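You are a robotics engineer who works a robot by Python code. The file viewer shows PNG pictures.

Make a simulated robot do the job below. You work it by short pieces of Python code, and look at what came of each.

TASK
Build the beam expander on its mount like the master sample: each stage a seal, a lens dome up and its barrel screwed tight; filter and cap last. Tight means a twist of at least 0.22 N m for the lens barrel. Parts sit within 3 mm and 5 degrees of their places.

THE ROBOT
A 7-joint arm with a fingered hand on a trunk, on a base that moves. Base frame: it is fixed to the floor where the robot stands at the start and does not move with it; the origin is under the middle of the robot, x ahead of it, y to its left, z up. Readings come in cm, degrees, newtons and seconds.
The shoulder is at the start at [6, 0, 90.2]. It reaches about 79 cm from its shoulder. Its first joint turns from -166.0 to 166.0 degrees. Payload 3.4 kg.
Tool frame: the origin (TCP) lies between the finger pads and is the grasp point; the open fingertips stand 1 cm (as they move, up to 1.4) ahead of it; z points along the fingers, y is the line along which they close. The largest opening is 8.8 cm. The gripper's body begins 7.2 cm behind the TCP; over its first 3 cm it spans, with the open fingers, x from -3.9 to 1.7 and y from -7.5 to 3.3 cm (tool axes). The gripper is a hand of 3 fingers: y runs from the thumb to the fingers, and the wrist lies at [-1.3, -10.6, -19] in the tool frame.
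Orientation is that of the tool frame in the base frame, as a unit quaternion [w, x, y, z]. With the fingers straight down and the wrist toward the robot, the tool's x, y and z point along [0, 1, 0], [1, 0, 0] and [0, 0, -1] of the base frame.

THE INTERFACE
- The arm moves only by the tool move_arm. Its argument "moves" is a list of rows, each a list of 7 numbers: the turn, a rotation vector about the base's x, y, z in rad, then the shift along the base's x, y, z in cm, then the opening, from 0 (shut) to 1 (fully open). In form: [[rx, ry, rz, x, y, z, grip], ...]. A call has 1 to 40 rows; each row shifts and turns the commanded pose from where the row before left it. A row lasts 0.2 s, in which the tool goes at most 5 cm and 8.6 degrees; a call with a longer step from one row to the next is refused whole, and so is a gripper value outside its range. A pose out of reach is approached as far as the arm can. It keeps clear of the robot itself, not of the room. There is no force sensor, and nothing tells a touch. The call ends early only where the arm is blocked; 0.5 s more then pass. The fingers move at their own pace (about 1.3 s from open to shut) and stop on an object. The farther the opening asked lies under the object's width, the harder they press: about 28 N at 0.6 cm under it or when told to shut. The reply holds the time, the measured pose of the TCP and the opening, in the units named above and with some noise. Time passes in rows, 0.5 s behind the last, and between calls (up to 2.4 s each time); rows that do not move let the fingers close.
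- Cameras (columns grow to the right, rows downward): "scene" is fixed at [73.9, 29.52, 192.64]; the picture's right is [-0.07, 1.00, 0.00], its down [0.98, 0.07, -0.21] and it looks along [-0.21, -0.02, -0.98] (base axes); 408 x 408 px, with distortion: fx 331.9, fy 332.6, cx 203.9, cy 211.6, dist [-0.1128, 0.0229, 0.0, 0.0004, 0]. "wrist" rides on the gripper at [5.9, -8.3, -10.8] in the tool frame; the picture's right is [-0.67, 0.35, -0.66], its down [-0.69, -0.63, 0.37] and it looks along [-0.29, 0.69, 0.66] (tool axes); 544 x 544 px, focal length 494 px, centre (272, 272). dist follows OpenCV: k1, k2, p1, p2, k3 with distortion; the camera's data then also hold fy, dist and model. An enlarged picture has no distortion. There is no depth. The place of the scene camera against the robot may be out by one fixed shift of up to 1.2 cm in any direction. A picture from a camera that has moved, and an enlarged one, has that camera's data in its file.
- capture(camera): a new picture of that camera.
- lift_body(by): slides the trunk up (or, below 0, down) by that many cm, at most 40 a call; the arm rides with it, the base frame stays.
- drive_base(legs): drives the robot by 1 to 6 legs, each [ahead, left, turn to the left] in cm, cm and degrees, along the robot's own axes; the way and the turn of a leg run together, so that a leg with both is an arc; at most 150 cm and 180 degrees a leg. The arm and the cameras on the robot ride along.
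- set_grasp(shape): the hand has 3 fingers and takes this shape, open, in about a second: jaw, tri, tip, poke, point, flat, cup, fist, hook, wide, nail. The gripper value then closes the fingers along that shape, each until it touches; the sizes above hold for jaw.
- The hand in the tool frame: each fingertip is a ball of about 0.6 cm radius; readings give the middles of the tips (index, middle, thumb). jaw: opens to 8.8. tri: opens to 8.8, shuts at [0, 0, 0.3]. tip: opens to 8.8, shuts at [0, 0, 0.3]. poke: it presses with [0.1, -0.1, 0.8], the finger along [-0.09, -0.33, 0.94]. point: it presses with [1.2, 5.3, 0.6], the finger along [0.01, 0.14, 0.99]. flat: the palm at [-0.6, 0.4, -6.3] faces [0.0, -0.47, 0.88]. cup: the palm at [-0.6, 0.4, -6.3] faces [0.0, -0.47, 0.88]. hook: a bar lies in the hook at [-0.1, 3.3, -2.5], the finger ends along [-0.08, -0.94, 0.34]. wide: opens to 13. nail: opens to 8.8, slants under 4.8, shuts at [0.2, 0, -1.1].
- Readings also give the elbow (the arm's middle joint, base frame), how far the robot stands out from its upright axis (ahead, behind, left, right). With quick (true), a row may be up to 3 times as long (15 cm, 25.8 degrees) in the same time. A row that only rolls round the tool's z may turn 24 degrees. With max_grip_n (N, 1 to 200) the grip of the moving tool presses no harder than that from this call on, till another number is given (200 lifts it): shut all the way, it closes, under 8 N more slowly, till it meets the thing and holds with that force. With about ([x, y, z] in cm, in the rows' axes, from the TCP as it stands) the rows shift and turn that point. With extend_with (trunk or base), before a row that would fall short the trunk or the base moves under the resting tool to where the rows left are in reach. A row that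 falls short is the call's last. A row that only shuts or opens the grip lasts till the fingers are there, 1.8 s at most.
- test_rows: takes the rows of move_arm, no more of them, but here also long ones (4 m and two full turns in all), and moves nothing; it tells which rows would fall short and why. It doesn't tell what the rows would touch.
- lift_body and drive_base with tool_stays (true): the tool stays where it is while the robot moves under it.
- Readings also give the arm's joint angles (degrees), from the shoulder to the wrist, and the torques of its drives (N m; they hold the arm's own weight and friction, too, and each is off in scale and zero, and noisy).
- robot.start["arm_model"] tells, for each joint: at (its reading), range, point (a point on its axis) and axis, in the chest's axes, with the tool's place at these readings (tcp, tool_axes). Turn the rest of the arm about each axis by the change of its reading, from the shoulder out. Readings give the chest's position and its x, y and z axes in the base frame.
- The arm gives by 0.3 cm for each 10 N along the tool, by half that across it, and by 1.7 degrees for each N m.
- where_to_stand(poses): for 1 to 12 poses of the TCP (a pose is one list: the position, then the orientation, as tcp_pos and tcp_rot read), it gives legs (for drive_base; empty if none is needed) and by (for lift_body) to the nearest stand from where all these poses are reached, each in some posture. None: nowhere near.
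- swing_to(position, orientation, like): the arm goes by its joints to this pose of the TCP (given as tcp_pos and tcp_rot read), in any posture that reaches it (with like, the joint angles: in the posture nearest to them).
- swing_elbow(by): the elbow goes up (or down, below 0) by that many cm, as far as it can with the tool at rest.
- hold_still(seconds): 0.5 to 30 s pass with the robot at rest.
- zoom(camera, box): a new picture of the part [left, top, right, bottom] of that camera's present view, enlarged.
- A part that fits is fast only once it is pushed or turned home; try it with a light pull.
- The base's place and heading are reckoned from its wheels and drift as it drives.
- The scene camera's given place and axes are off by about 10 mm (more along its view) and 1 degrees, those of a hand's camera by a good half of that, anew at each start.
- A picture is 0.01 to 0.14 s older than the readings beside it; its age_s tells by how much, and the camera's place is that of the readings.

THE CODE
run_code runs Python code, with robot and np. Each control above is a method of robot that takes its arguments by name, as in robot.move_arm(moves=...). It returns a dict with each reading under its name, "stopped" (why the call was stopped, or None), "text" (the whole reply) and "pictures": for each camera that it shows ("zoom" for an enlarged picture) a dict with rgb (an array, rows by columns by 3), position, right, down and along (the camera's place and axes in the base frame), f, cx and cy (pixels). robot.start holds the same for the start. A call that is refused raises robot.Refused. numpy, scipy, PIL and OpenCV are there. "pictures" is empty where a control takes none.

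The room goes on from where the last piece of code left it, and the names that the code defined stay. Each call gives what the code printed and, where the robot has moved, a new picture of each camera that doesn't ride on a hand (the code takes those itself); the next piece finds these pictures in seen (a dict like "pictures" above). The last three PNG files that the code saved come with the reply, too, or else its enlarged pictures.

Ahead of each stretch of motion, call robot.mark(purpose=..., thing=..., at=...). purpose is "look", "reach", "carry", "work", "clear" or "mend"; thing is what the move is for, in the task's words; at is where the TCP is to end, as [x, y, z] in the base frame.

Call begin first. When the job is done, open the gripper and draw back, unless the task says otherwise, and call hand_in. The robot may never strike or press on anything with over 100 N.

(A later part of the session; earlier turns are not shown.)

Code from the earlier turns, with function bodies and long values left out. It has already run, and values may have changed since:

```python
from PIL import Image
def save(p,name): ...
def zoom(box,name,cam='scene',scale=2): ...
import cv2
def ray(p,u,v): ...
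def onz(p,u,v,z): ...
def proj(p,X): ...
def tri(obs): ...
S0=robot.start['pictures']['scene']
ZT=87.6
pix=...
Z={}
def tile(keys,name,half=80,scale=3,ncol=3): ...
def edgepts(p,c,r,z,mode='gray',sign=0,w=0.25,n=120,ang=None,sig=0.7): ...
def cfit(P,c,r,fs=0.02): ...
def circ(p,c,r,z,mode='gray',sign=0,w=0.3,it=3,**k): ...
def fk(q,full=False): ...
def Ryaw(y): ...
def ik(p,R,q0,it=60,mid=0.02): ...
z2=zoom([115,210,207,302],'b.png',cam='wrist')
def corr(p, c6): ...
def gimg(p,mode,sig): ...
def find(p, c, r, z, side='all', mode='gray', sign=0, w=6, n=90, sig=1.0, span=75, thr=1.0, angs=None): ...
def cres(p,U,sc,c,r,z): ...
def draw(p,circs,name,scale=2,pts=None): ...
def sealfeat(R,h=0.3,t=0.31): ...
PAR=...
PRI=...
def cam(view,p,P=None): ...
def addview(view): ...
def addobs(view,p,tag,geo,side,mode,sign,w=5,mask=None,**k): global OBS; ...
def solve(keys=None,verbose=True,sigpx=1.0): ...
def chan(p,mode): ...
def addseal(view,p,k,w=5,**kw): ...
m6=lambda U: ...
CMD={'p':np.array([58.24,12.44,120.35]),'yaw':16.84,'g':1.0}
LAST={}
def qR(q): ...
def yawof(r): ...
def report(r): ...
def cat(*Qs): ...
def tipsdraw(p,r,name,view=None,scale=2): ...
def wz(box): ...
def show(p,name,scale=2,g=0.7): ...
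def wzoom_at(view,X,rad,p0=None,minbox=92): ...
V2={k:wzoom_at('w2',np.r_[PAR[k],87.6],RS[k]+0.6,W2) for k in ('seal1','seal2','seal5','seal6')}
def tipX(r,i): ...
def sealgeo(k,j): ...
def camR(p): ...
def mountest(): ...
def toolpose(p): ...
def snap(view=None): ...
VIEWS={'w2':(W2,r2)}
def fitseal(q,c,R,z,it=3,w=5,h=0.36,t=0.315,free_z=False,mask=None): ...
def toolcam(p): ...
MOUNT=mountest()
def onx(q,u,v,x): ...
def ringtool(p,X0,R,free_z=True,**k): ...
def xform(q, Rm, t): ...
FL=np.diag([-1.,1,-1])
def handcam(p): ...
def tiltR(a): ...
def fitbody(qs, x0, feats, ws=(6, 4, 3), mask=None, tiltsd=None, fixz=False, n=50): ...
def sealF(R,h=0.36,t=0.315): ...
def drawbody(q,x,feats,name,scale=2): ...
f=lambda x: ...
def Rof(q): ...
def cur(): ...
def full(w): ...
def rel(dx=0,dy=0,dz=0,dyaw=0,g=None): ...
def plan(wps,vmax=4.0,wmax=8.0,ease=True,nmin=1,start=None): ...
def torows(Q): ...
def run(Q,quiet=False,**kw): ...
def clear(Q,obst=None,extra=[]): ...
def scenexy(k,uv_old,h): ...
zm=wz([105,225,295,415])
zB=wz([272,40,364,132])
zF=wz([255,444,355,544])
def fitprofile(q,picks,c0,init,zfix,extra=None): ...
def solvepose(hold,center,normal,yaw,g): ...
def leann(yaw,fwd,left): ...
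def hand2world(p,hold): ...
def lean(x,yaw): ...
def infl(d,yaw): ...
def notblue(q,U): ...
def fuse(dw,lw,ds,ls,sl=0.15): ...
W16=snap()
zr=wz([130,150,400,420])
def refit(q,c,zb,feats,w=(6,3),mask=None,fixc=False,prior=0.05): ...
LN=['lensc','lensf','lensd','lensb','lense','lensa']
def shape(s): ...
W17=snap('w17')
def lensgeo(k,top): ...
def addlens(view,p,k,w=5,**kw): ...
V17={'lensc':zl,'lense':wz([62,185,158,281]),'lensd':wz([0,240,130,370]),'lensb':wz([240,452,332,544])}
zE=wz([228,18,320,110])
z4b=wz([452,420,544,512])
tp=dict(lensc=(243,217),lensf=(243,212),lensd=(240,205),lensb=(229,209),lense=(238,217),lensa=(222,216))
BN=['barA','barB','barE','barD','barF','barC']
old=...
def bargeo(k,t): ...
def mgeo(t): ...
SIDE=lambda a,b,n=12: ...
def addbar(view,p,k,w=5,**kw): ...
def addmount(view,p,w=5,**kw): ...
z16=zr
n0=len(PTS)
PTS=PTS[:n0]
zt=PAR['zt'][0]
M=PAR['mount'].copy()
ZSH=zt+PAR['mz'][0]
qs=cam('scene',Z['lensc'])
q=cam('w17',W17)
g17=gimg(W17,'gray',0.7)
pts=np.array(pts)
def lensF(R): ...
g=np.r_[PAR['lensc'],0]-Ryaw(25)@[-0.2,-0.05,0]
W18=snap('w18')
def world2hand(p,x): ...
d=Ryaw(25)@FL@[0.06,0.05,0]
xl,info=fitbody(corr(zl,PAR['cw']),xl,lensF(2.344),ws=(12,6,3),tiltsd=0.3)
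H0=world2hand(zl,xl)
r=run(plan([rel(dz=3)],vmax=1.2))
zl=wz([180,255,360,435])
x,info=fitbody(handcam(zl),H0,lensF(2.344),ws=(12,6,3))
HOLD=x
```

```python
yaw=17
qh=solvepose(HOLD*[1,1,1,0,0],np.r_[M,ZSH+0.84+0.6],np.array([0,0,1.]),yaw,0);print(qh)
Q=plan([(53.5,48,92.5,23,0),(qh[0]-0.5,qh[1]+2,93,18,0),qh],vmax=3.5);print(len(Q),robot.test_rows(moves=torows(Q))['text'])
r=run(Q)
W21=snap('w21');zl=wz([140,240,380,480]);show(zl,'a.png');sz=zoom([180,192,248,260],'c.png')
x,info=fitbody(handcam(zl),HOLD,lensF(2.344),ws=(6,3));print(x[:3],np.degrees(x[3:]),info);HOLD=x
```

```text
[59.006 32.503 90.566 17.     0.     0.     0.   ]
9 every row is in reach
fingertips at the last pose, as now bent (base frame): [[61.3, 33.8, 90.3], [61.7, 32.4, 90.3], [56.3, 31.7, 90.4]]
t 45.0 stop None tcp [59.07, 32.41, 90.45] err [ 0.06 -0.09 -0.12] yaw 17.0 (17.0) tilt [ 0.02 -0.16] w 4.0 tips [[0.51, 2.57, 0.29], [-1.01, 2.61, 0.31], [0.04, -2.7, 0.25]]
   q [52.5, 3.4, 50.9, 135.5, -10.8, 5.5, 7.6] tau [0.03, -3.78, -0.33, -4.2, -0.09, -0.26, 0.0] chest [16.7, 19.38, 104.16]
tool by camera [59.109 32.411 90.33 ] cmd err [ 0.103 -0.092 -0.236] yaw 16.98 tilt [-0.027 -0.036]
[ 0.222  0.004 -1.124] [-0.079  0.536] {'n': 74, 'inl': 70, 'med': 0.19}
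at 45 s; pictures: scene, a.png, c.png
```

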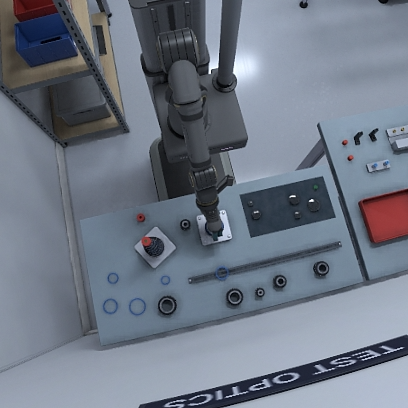

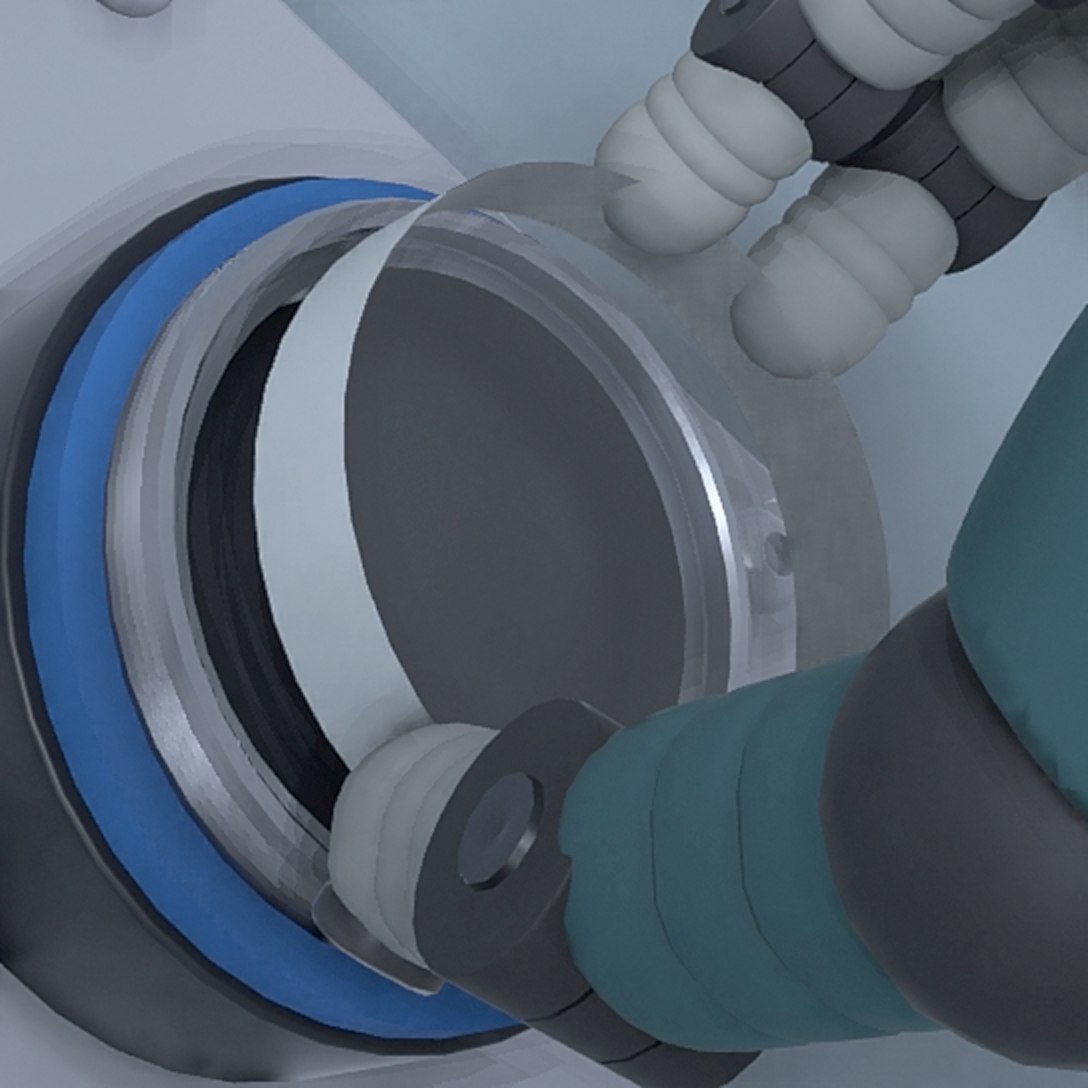

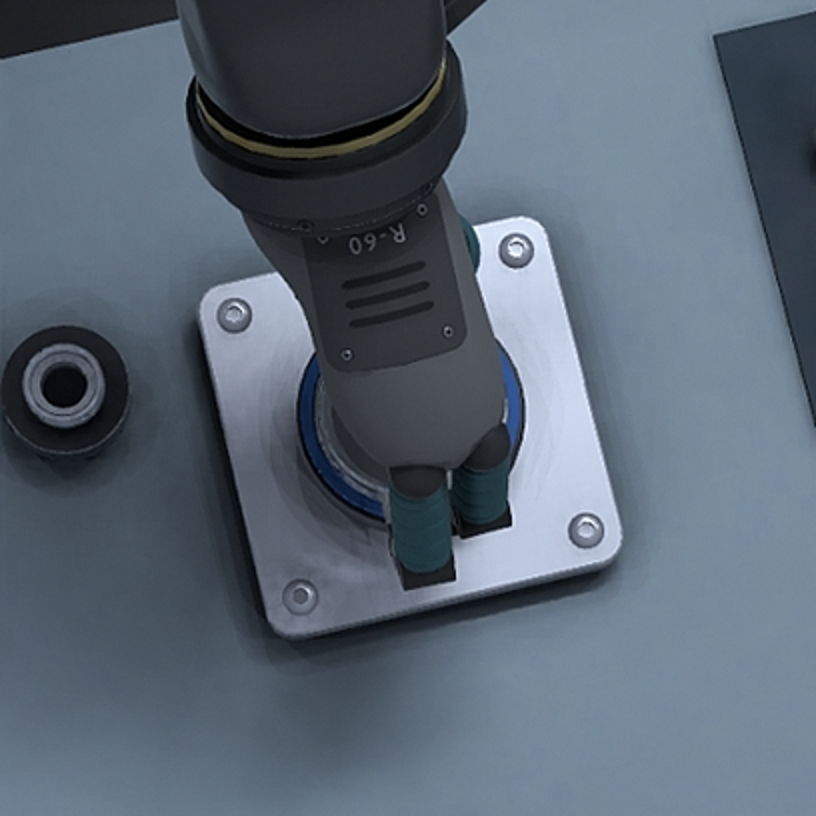

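```python
b=PAR['mnt']
mountF=[(b[0],b[1],'near','log',1,2),(b[2],0,'all','log',1,2,dict(angs=SIDE(75,115,20))),(b[3],b[4],'far','log',1,2,dict(span=110))]
zl=wz([100,240,370,510]);qw=corr(zl,PAR['cw'])
xm,info=fitbody(qw,np.r_[M,ZSH,0,0],mountF,ws=(8,4,3),tiltsd=0.1);print(xm,info)
x,info=fitbody(handcam(zl),HOLD,lensF(2.344),ws=(5,3),tiltsd=0.3);print(x[:3],np.degrees(x[3:]),info)
xr=hand2world(zl,x);print('rel',xr[:3]-xm[:3],lean(xr,17),'with first fit',hand2world(zl,HOLD)[:3]-xm[:3])
xs1,info=fitbody(qw,xm,[(2.95,0.37,'all','blue',-1,4,dict(angs=SIDE(70,120,20))),(2.95,0,'near','nblue',-1,4),(2.637,0.37,'near','blue',1,4)],ws=(10,6,3),tiltsd=0.1);print('seal',xs1[:3]-xm[:3],info)
draw(qw,[(xm[:2],f[0],xm[2]+f[1]) for f in mountF]+[(xm[:2],2.39,xm[2]+0.85),(xr[:2],2.344,xr[2]+0.06),(xr[:2],2.344,xr[2]+0.98)],'a.png')
zz=wz([165,300,257,392]);show(zz,'b.png')
szm=zoom([180,192,248,260],'c.png',scale=1);qs=cam('scene',szm)
xs,info=fitbody(qs,np.r_[M,ZSH,0,0],[(2.95,0.37,'all','blue',-1,5)],ws=(4,2),fixz=True,tiltsd=0.05);print('seal by scene',xs[:2]-M,info)
```

```text
[59.042 32.318 87.877  0.     0.   ] {'n': 110, 'inl': 101, 'med': 0.22}
[ 0.217 -0.024 -1.084] [-0.169  0.229] {'n': 75, 'inl': 69, 'med': 0.2}
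rel [ 0.116 -0.122  1.367] [ 0.229 -0.201] with first fit [ 0.144 -0.119  1.327]
seal [-0.058 -0.031  0.062] {'n': 105, 'inl': 72, 'med': 0.38}
seal by scene [ 0.03 -0.02] {'n': 21, 'inl': 21, 'med': 0.21}
at 45 s; pictures: a.png, b.png, c.png
```

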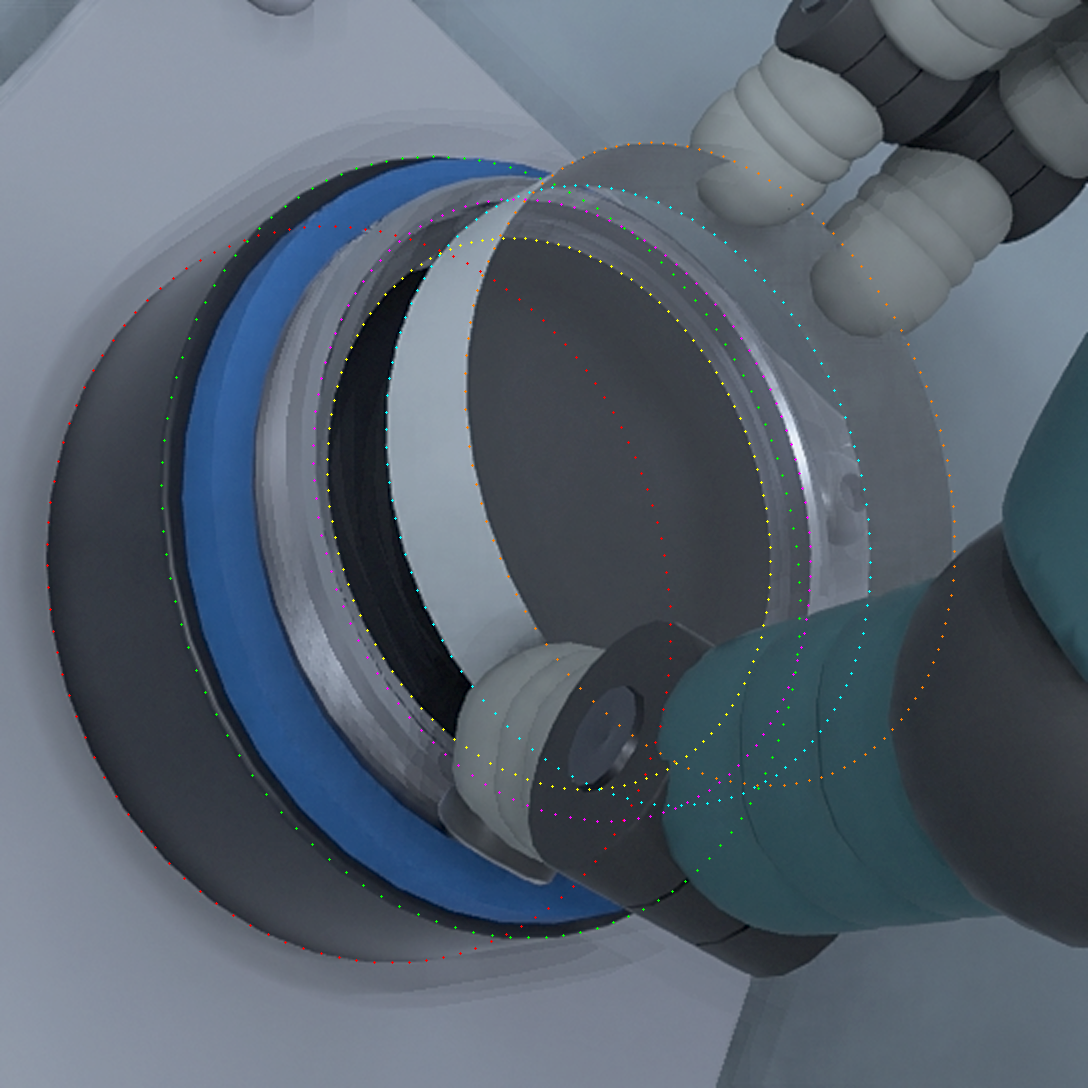

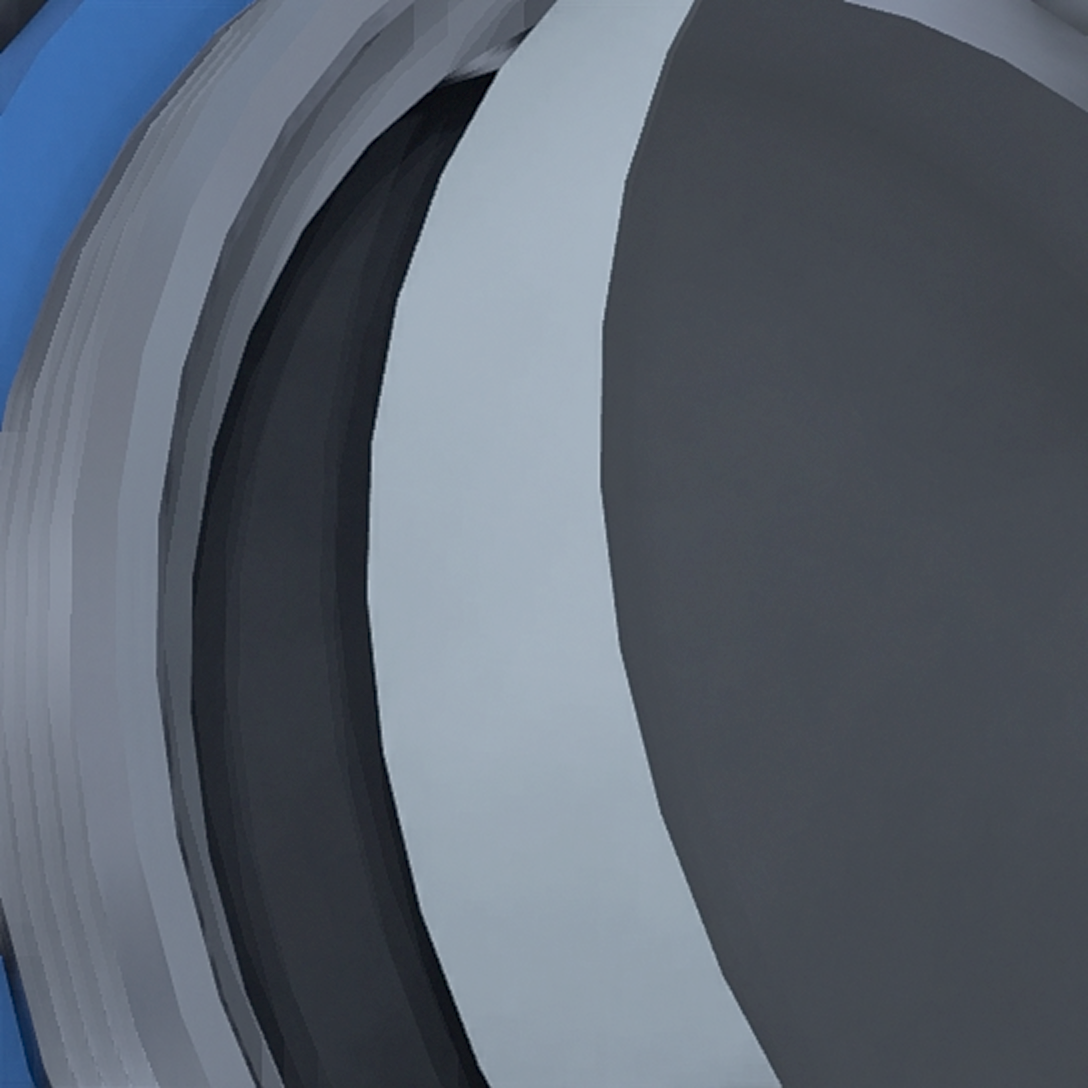

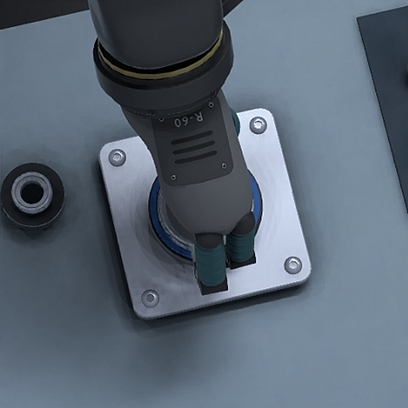

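```python
def relfit(box,hold,hF,tF,tx,name='a.png',ws=(8,4,3),tiltsd=0.5,tmask=None,hmask=None,hws=(5,3)):
    z=wz(box);qw=corr(z,PAR['cw'])
    xm,i1=fitbody(qw,np.r_[tx[:3],0,0],tF,ws=ws,tiltsd=0.1,mask=tmask)
    x,i2=fitbody(handcam(z),hold,hF,ws=hws,tiltsd=tiltsd,mask=hmask)
    xr=hand2world(z,x);d=xr[:3]-xm[:3]
    print('target',xm[:3],i1,'| held',x[:3],np.degrees(x[3:]),i2);print('rel',d,'lean',lean(xr,CMD['yaw']),'los',(xm[:3]-qw['position'])/np.linalg.norm(xm[:3]-qw['position']))
    if name:
        im=draw(qw,[(xm[:2],f[0],xm[2]+f[1]) for f in tF],None)
        ql=xform(qw,tiltR(xr[3:]),xr[:3]);th=np.linspace(0,2*np.pi,90)
        for f in hF:
            for a in proj(ql,np.stack([f[0]*np.cos(th),f[0]*np.sin(th),np.full(90,f[1])],1))*2: cv2.circle(im,(int(a[0]),int(a[1])),1,(0,255,255),-1)
        Image.fromarray(im).save(name)
    return d,x,xm,z
r=run(plan([rel(-0.13,0.12,-0.2),rel(-0.13,0.12,-0.5)],vmax=0.3))
snap();d,x,xm,zl=relfit([100,240,370,510],HOLD,lensF(2.344),mountF,np.r_[M,ZSH-0.05])
show(wz([185,300,277,392]),'b.png')
```

```text
t 45.8 stop None tcp [58.86, 32.61, 89.9] err [-0.02 -0.01 -0.17] yaw 17.0 (17.0) tilt [ 0.02 -0.16] w 4.0 tips [[0.51, 2.57, 0.29], [-1.01, 2.61, 0.31], [0.04, -2.7, 0.25]]
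   q [47.0, 3.7, 45.8, 136.0, -16.5, 4.6, 13.6] tau [0.07, -3.41, -0.1, -3.81, -0.09, -0.42, 0.02] chest [16.71, 19.38, 104.16]
tool by camera [58.945 32.513 89.958] cmd err [ 0.069 -0.11  -0.108] yaw 17.14 tilt [ 0.129 -0.096]
target [59.087 32.278 87.936] {'n': 101, 'inl': 98, 'med': 0.22} | held [ 0.226  0.    -1.116] [-0.12   0.355] {'n': 73, 'inl': 70, 'med': 0.21}
rel [-0.06   0.014  0.908] lean [ 0.044 -0.226] los [ 0.63  -0.201 -0.75 ]
at 46 s; pictures: scene, a.png, b.png
```

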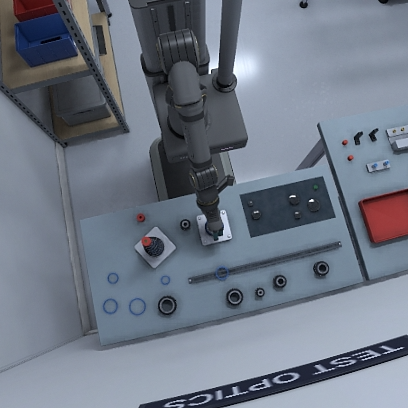

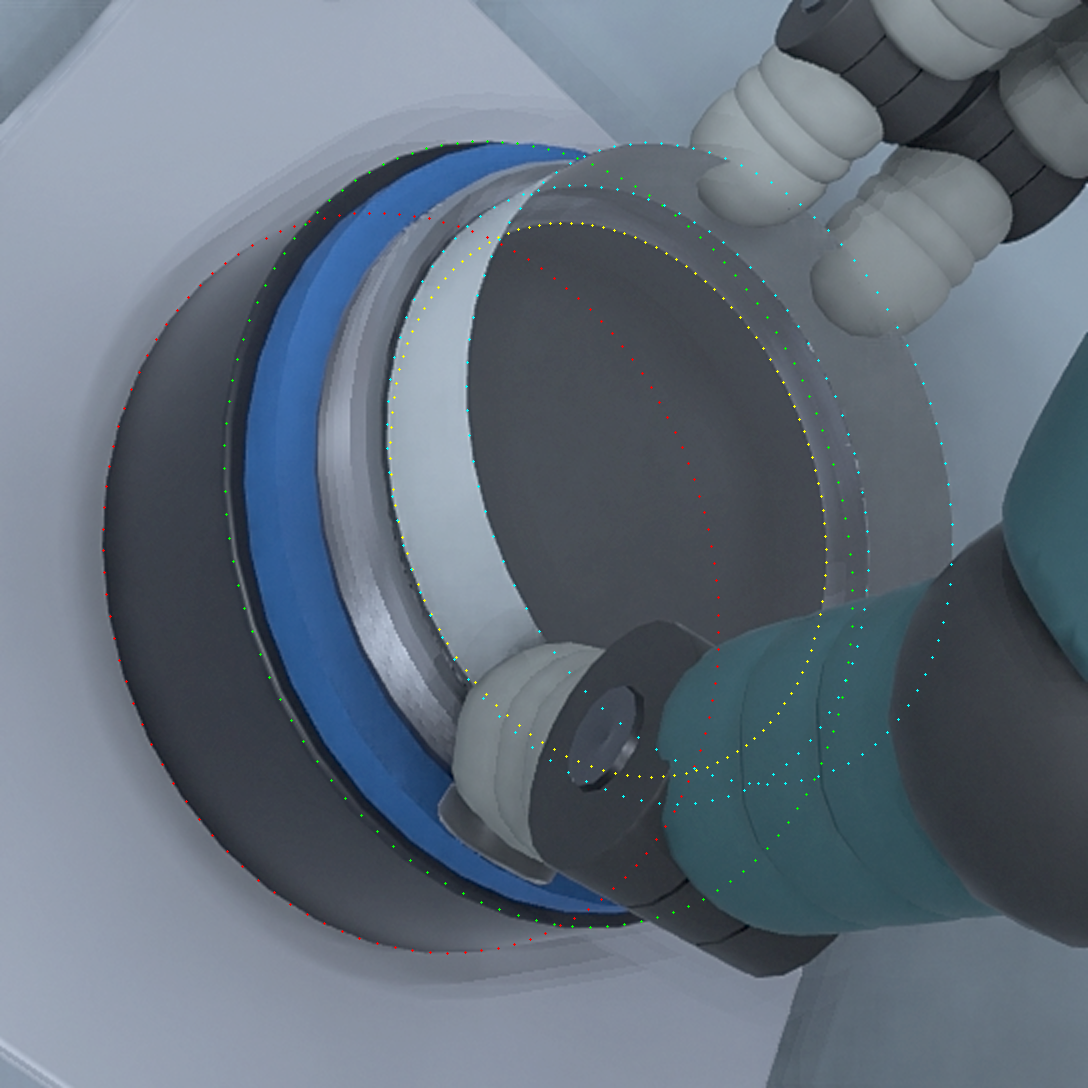

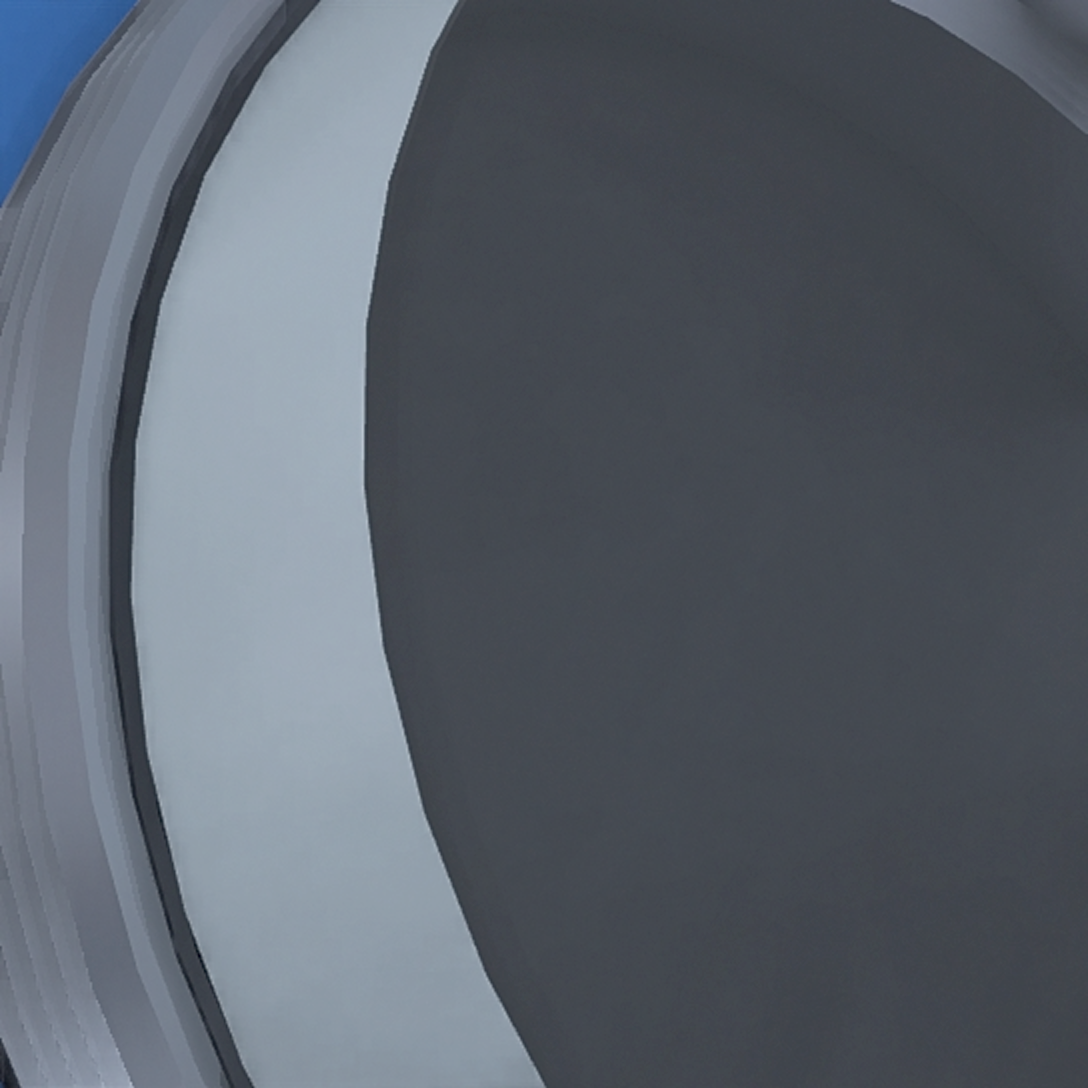

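```python
r=run(plan([rel(0.035,-0.01,-0.33)],vmax=0.2))
snap();d,x,xm,zl=relfit([100,240,370,510],HOLD,lensF(2.344)[::2],mountF,np.r_[M,ZSH-0.05],tiltsd=1)
show(wz([185,300,277,392]),'b.png')
```

```text
t 46.7 stop None tcp [58.93, 32.53, 89.73] err [ 0.02 -0.08 -0.01] yaw 17.0 (17.0) tilt [ 0.18 -0.14] w 4.0 tips [[0.51, 2.57, 0.29], [-1.01, 2.61, 0.31], [0.04, -2.7, 0.25]]
   q [42.7, 4.3, 41.5, 136.0, -20.4, 4.0, 17.3] tau [-0.25, -3.58, -0.11, -2.64, -0.11, -0.2, 0.01] chest [16.71, 19.38, 104.16]
tool by camera [58.989 32.651 89.67 ] cmd err [ 0.078  0.037 -0.065] yaw 17.13 tilt [ 0.062 -0.136]
target [59.068 32.43  87.938] {'n': 97, 'inl': 93, 'med': 0.22} | held [ 0.28   0.047 -1.174] [-0.254  0.094] {'n': 35, 'inl': 33, 'med': 0.17}
rel [ 0.065 -0.035  0.558] lean [0.258 0.053] los [ 0.636 -0.204 -0.744]
at 47 s; pictures: scene, a.png, b.png
```

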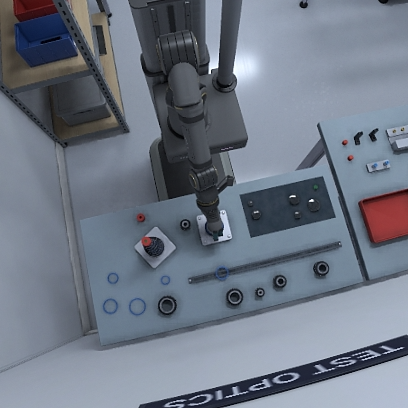

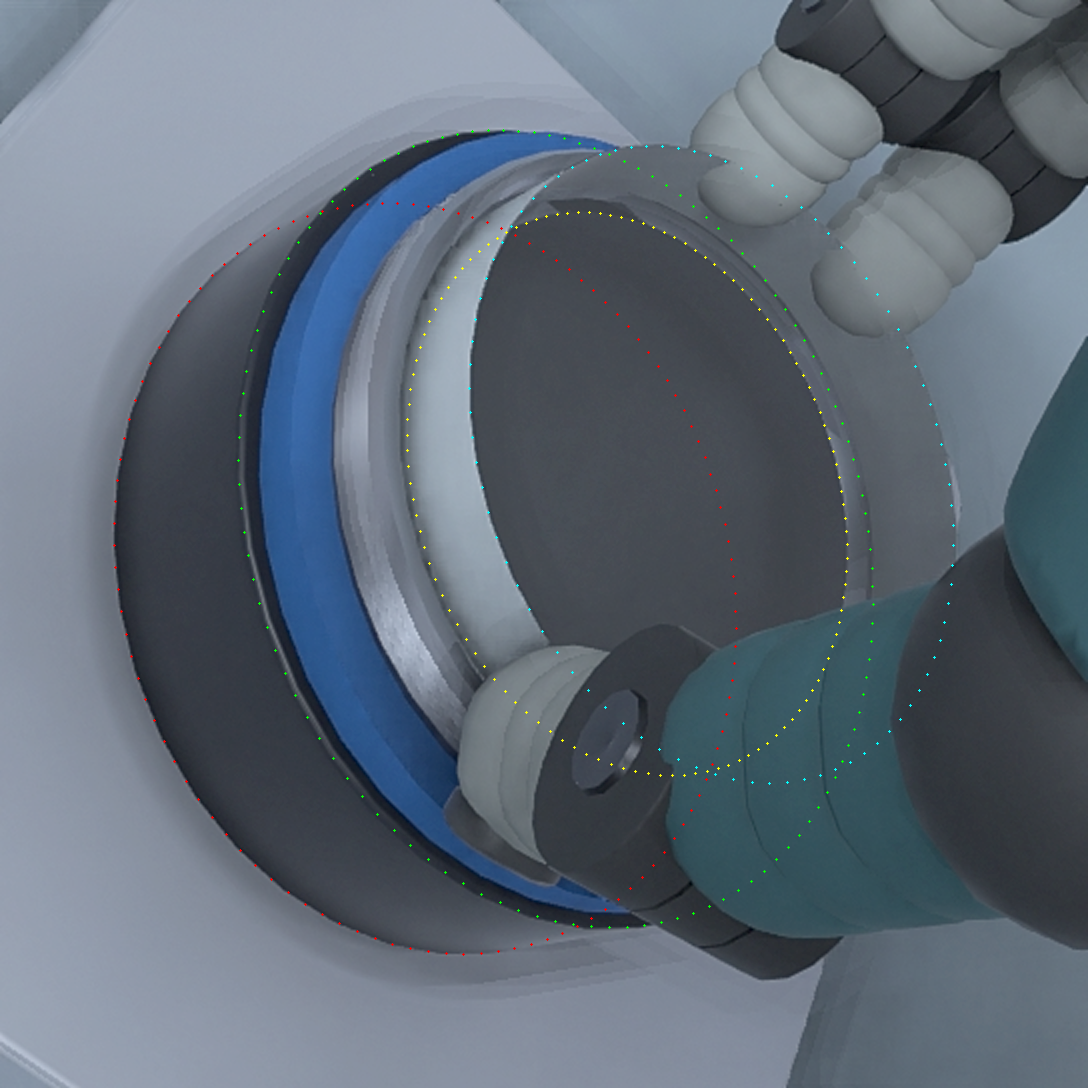

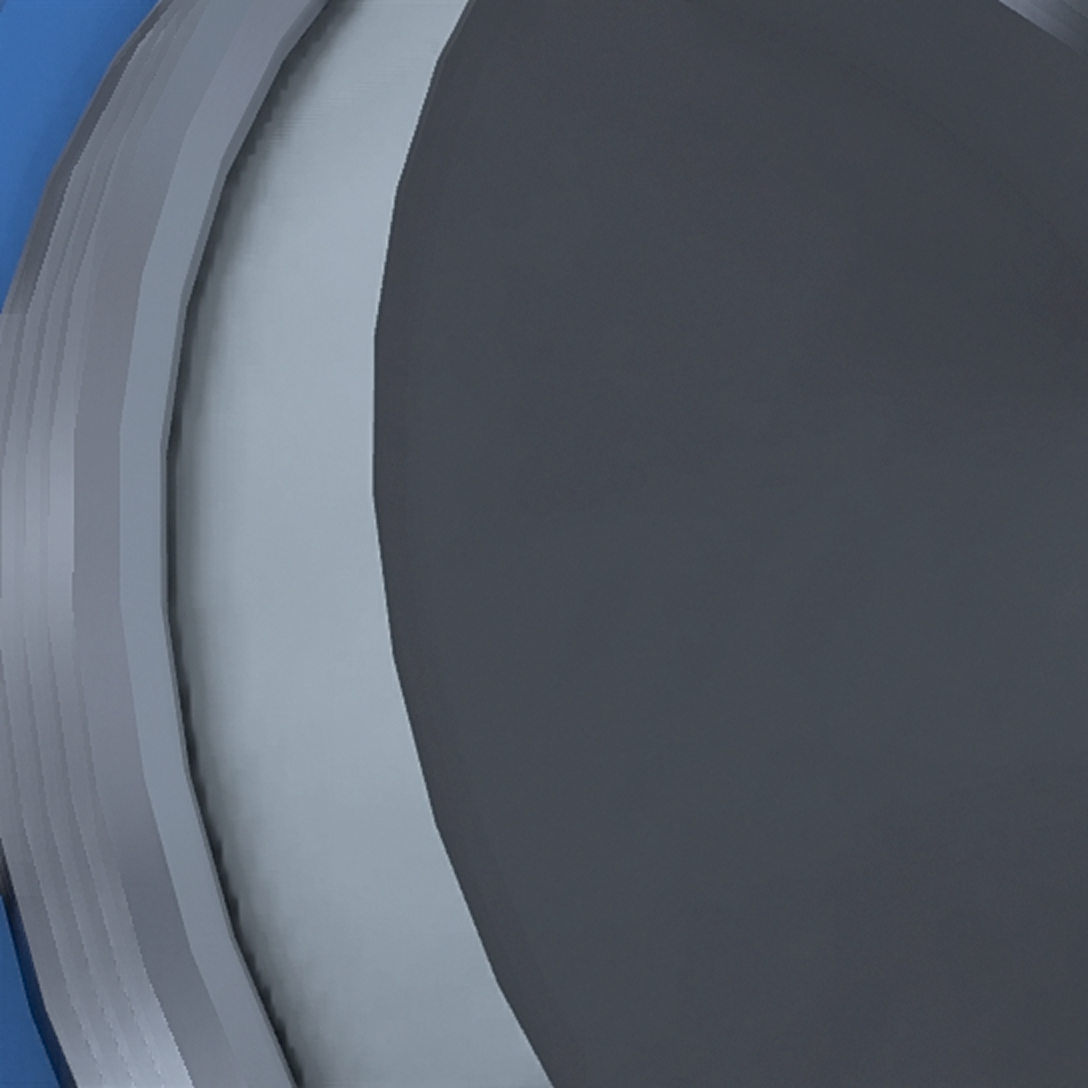

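```python
for sg in (1,-1):
    rows=[[0,0,float(np.radians(10*sg)),0,0,0,0.0] for i in range(22)]
    print(sg,robot.test_rows(moves=rows)['text'])
robot.mark(purpose='clear',thing='largest lens',at=[float(v) for v in rel(dz=3)[:3]])
r=run(cat(np.array([cur(),rel(g=0.62)]),plan([rel(dz=3.2,g=0.75)],vmax=1.5,start=rel(g=0.62))))
W22=snap('w22');zl=wz([80,235,350,505]);show(zl,'a.png');sz=zoom([180,192,248,260],'c.png')
qw=corr(zl,PAR['cw']);xm,info=fitbody(qw,np.r_[M,ZSH,0,0],mountF,ws=(8,4,3),tiltsd=0.1);print(xm,info)
x,info=fitbody(qw,xm+[0,0,0.6,0,0],lensF(2.344)[::2],ws=(8,4,3));print(x[:3]-xm[:3],np.degrees(x[3:]),info)
```

```text
1 every row is in reach
fingertips at the last pose, as now bent (base frame): [[57.9, 30.2, 89.4], [56.6, 31.0, 89.4], [60.4, 34.9, 89.5]]
-1 would fall short: row 22 (row 22: joint 6, 7 at its end (1 is at the shoulder); short by 0.1 cm and 10.0 degrees; another posture of the arm reaches the last pose; with extend_with the robot looks for a place from which the rows are in reach)
fingertips at the last pose, as now bent (base frame): [[56.3, 33.2, 89.4], [56.9, 34.6, 89.4], [61.4, 31.6, 89.5]]
t 49.1 stop None tcp [58.9, 32.53, 92.91] err [-0.01 -0.08 -0.03] yaw 17.0 (17.0) tilt [ 0.02 -0.16] w 6.56 tips [[0.51, 3.84, 0.3], [-0.99, 3.9, 0.26], [-0.01, -3.99, 0.15]]
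   q [70.1, -5.3, 67.0, 134.5, 29.5, 11.9, -28.7] tau [0.69, -0.91, -0.33, -4.43, -0.05, -0.2, 0.03] chest [16.7, 19.39, 104.16]
tool by camera [58.942 32.613 92.872] cmd err [ 0.031  0.    -0.064] yaw 17.03 tilt [ 0.065 -0.118]
[59.077 32.396 87.976  0.     0.   ] {'n': 87, 'inl': 82, 'med': 0.23}
[-0.036 -0.03   0.753] [-0.704 -1.191] {'n': 51, 'inl': 47, 'med': 0.22}
at 49 s; pictures: scene, a.png, c.png
```

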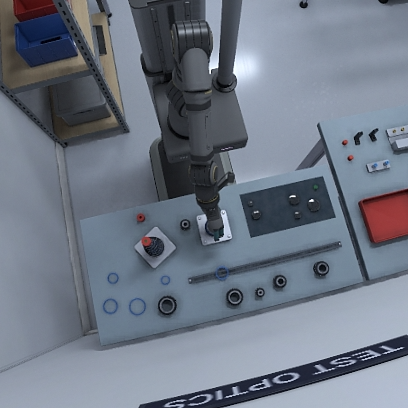

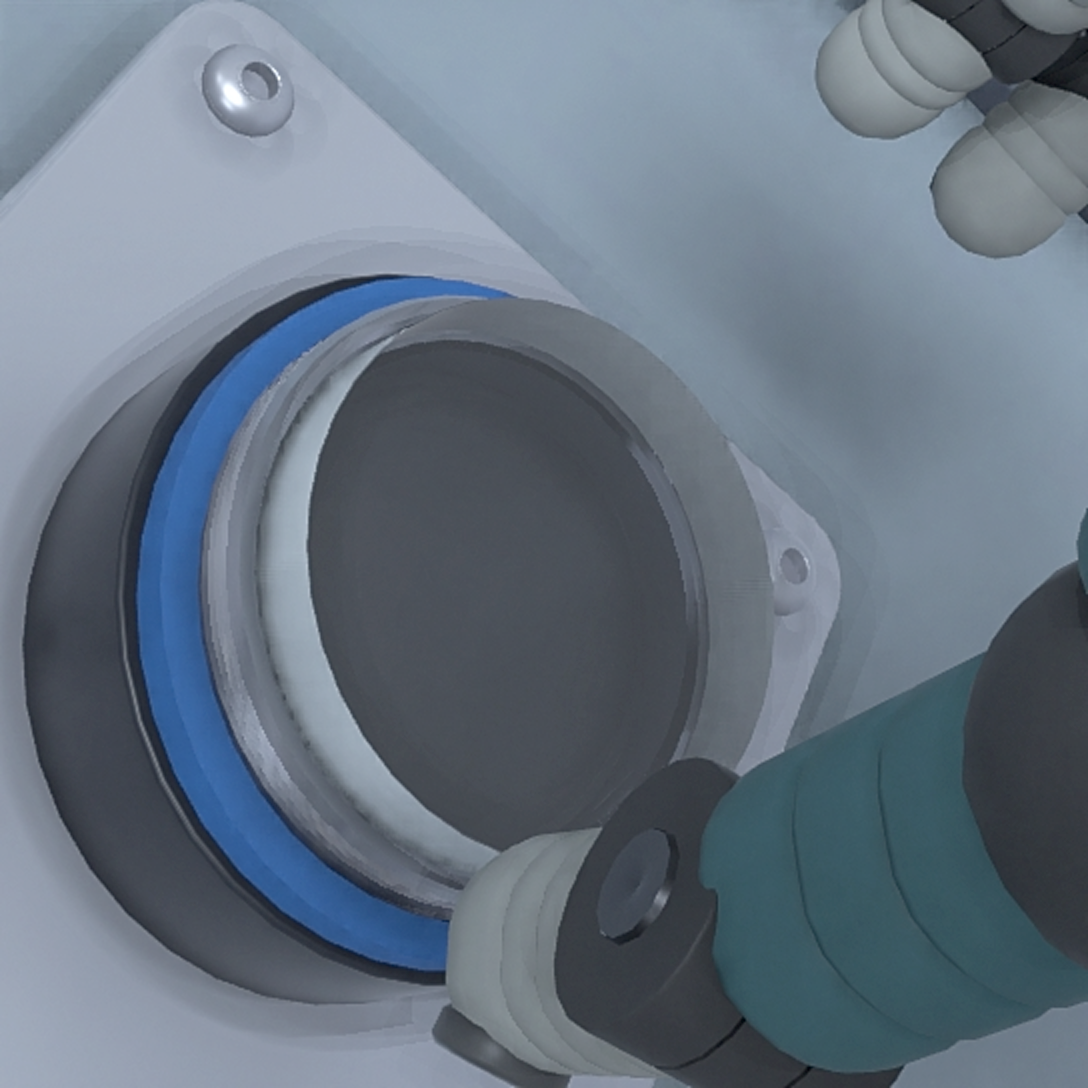

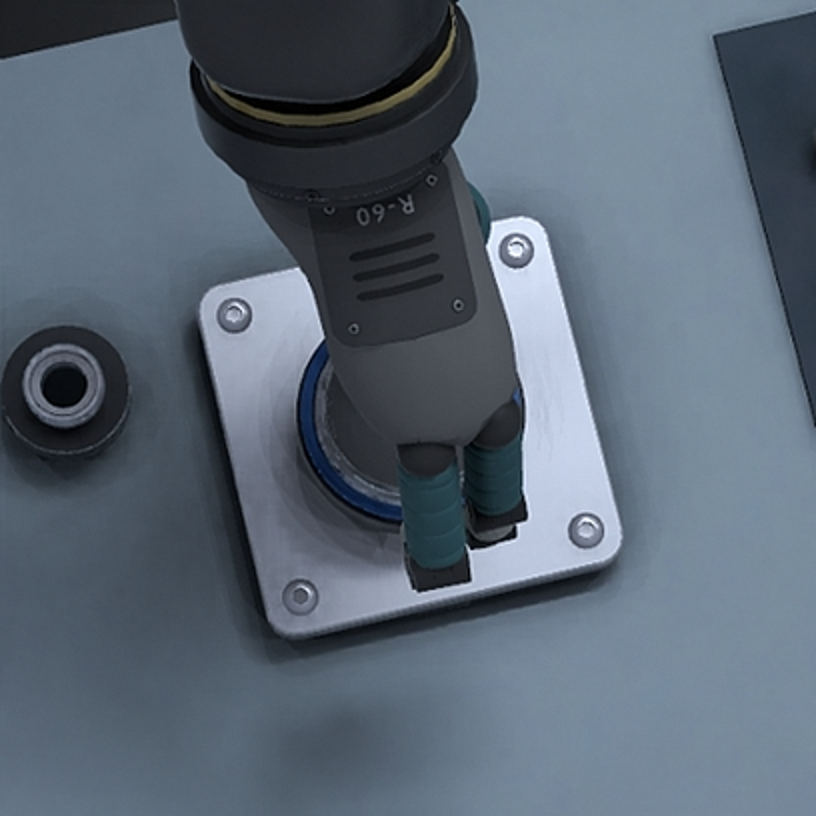

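```python
def chestT():
    A=np.array(LAST['chest axes']).T;return np.array(LAST['chest position']),A
def armpath(Q,q0=None):
    c,A=chestT();q=np.array(q0 if q0 is not None else LAST['joint angles']);out=[]
    for s in Q:
        q,e=ik(A.T@(s[:3]-c),A.T@Rof(s),q,25,mid=0.01)
        _,_,pts,_=fk(q,True);out.append((q,e,pts@A.T+c))
    return out
def clear2(Q,obst=None,extra=[]):
    ob=obst or [(PAR['scap'][:2],85.0,103.2,3.2,1.4)]
    best=(99,None);ap=armpath(Q)
    for i,(q,e,pts) in enumerate(ap):
        for s in np.linspace(0,1,12):
            X=pts[3]*(1-s)+pts[5]*s
            for c,z0,z1,r0,r1 in ob:
                dd=np.hypot(np.maximum(np.hypot(*(X[:2]-c))-np.linspace(r0,r1,20),0),X[2]-np.linspace(z0,z1,20)).min()-5
                if dd<best[0]:best=(round(float(dd),1),i)
    return 'hand',clear(Q,obst,extra),'forearm',best,'ikerr',round(max(a[1] for a in ap),2),ap[-1][0].round(0)
B=PAR['barA'];yaw=-38
g=np.r_[B,0]-Ryaw(yaw)@[-0.2,-0.05,0]
Q=plan([(63,31.5,95,8,0.8),(79,24,95,-30,0.84),(g[0],g[1],90.0,yaw,0.84)])
print(len(Q),clear2(Q));print(robot.test_rows(moves=torows(Q))['text'])
Q2=plan([(g[0],g[1],86.4,yaw,0.84)],start=Q[-1]);print(clear2(cat(Q,Q2)))
```

```text
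11 ('hand', (8.2, 10, [-1.3, -10.6, -19]), 'forearm', (8.2, 10), 'ikerr', np.float64(0.0), array([164., -75., 106.,  55.,  54.,  51.,  24.]))
every row is in reach
fingertips at the last pose, as now bent (base frame): [[88.4, 17.3, 89.7], [87.5, 16.1, 89.7], [81.9, 21.8, 89.8]]
('hand', (7.2, 11, [-1.3, -10.6, -19]), 'forearm', (7.1, 11), 'ikerr', np.float64(0.0), array([164., -78., 108.,  57.,  55.,  47.,  25.]))
at 49 s; pictures: scene
```

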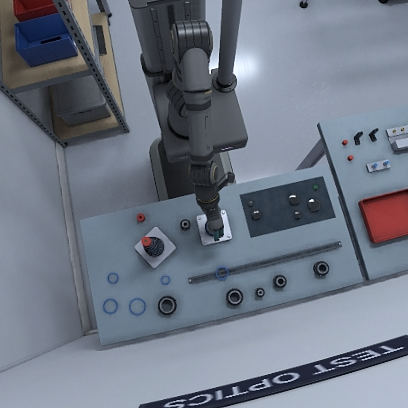

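```python
def coarse(wps,start=None):
    return np.array([cur() if start is None else start]+[full(w) for w in wps],float)
def spin(c,z0,z1,y0,y1,off,g,step=8.0,tilt=(0,0)):
    n=max(1,int(np.ceil(abs(y1-y0)/step-1e-6)));out=[]
    for s in np.linspace(0,1,n+1):
        q=np.r_[0,0,0,y0+(y1-y0)*s,g,tilt];q[:3]=np.r_[c[:2],z0+(z1-z0)*s]-Rof(q)@FL@np.r_[off[:2],0];out.append(q)
    return np.array(out)
T=cat(Q,Q2,coarse([(g[0],g[1],92,yaw,0),(70,29,95,0,0),(59,32.3,94,50,0),(59,32.3,93,110,0),(59,32.3,92,170,0),(59,32.3,89.8,170,0)],Q2[-1]),spin(M,89.8,89.6,170,-180,[0.2,0],0,25))
print(len(T),robot.test_rows(moves=torows(T))['text'])
robot.mark(purpose='reach',thing='largest barrel',at=[float(g[0]),float(g[1]),86.4])
r=run(Q,max_grip_n=200)
W23=snap('w23');zb=wzoom_at('w23',np.r_[B,86.3],3.4,W23);show(zb,'a.png')
sz=zoom([180,192,248,260],'c.png')
```

```text
32 every row is in reach
fingertips at the last pose, as now bent (base frame): [[55.1, 31.6, 89.4], [55.1, 33.1, 89.4], [63.0, 32.1, 89.5]]
t 52.4 stop None tcp [85.14, 19.1, 90.22] err [ 0.07 -0.2   0.22] yaw -37.9 (-38.0) tilt [0. 0.] w 7.32 tips [[0.47, 4.19, 0.27], [-0.89, 4.18, 0.34], [0.05, -4.36, 0.22]]
   q [163.8, -76.8, 102.6, 54.7, 58.4, 52.7, 22.9] tau [0.69, 13.98, -5.21, -1.18, -0.15, -0.38, -0.02] chest [16.73, 19.4, 104.2]
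tool by camera [85.145 19.122 90.124] cmd err [ 0.073 -0.177  0.124] yaw -37.98 tilt [ 0.038 -0.082]
at 52 s; pictures: scene, a.png, c.png
```

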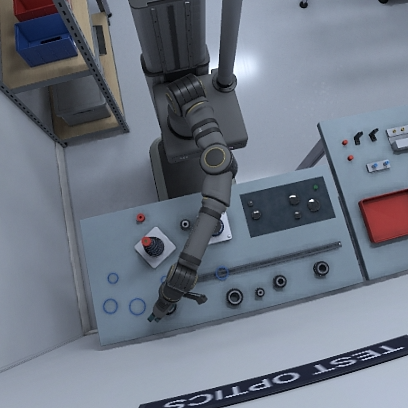

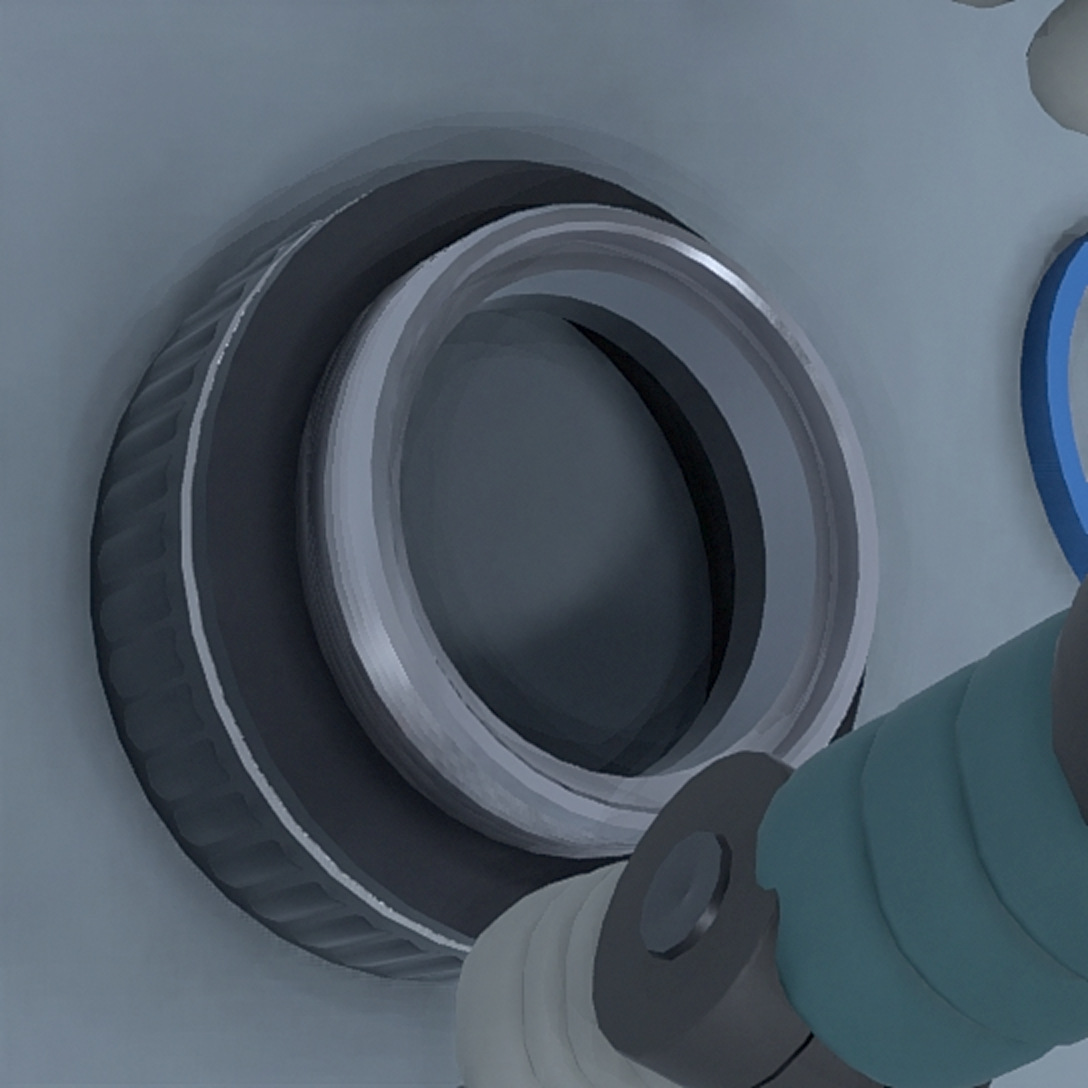

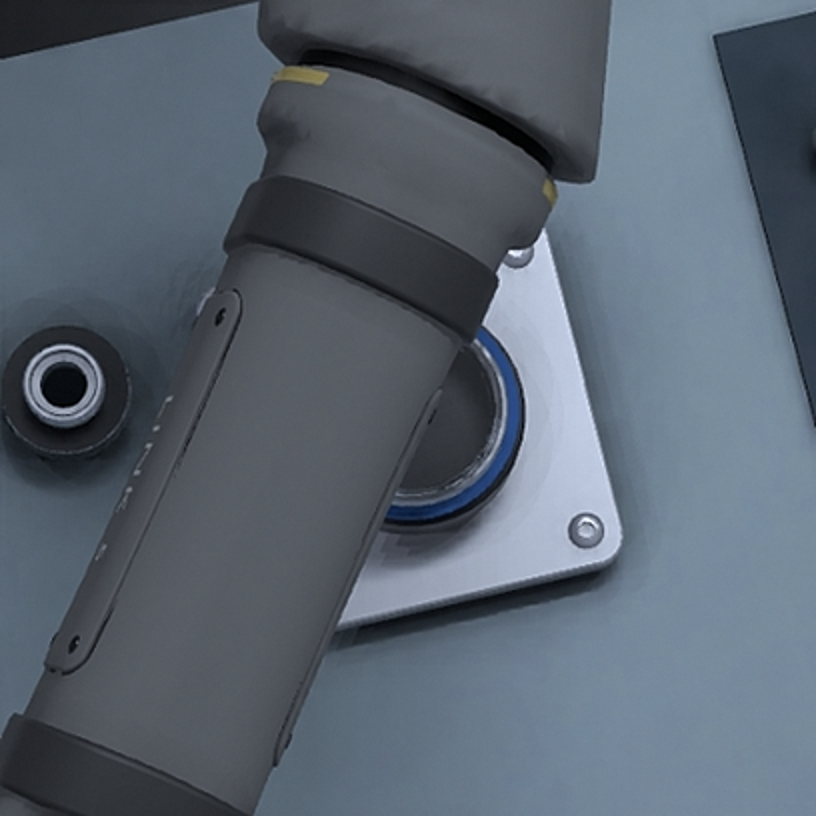

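```python
qw=corr(zb,PAR['cw'])
bF0=[(2.945,0,'near','log',1,2),(2.945,1.77,'all','log',1,2,dict(angs=SIDE(85,125,20)))]
xb,info=fitbody(qw,np.r_[B,zt,0,0],bF0,ws=(16,8,4,3),tiltsd=0.1);print(xb,info,world2hand(zb,xb))
bF=bF0+[(2.95,1.46,'near','gray',-1,4,dict(span=60)),(2.95,1.59,'near','gray',1,4,dict(span=60)),(1.83,2.40,'far','gray',0,1,dict(span=70)),(1.83,1.77,'far','log',1,1,dict(span=70)),(2.08,2.62,'near','gray',1,1,dict(span=70))]
c,bF1=refit(qw,xb[:2],xb[2],bF,w=(4,2.5),prior=0.05)
draw(qw,[(c,f[0],xb[2]+f[1]) for f in bF1],'a.png')
```

```text
[84.92  19.157 84.911  0.     0.   ] {'n': 63, 'inl': 62, 'med': 0.22} [ 0.107 -0.223 -5.206 -0.001  0.001]
c [84.92  19.162] [(2.949, 0.022, 51), (2.945, 1.769, 20), (2.958, 1.457, 56), (2.944, 1.573, 55), (1.843, 2.392, 56), (1.847, 1.773, 60), (2.124, 2.684, 52)]
at 52 s; pictures: a.png
```

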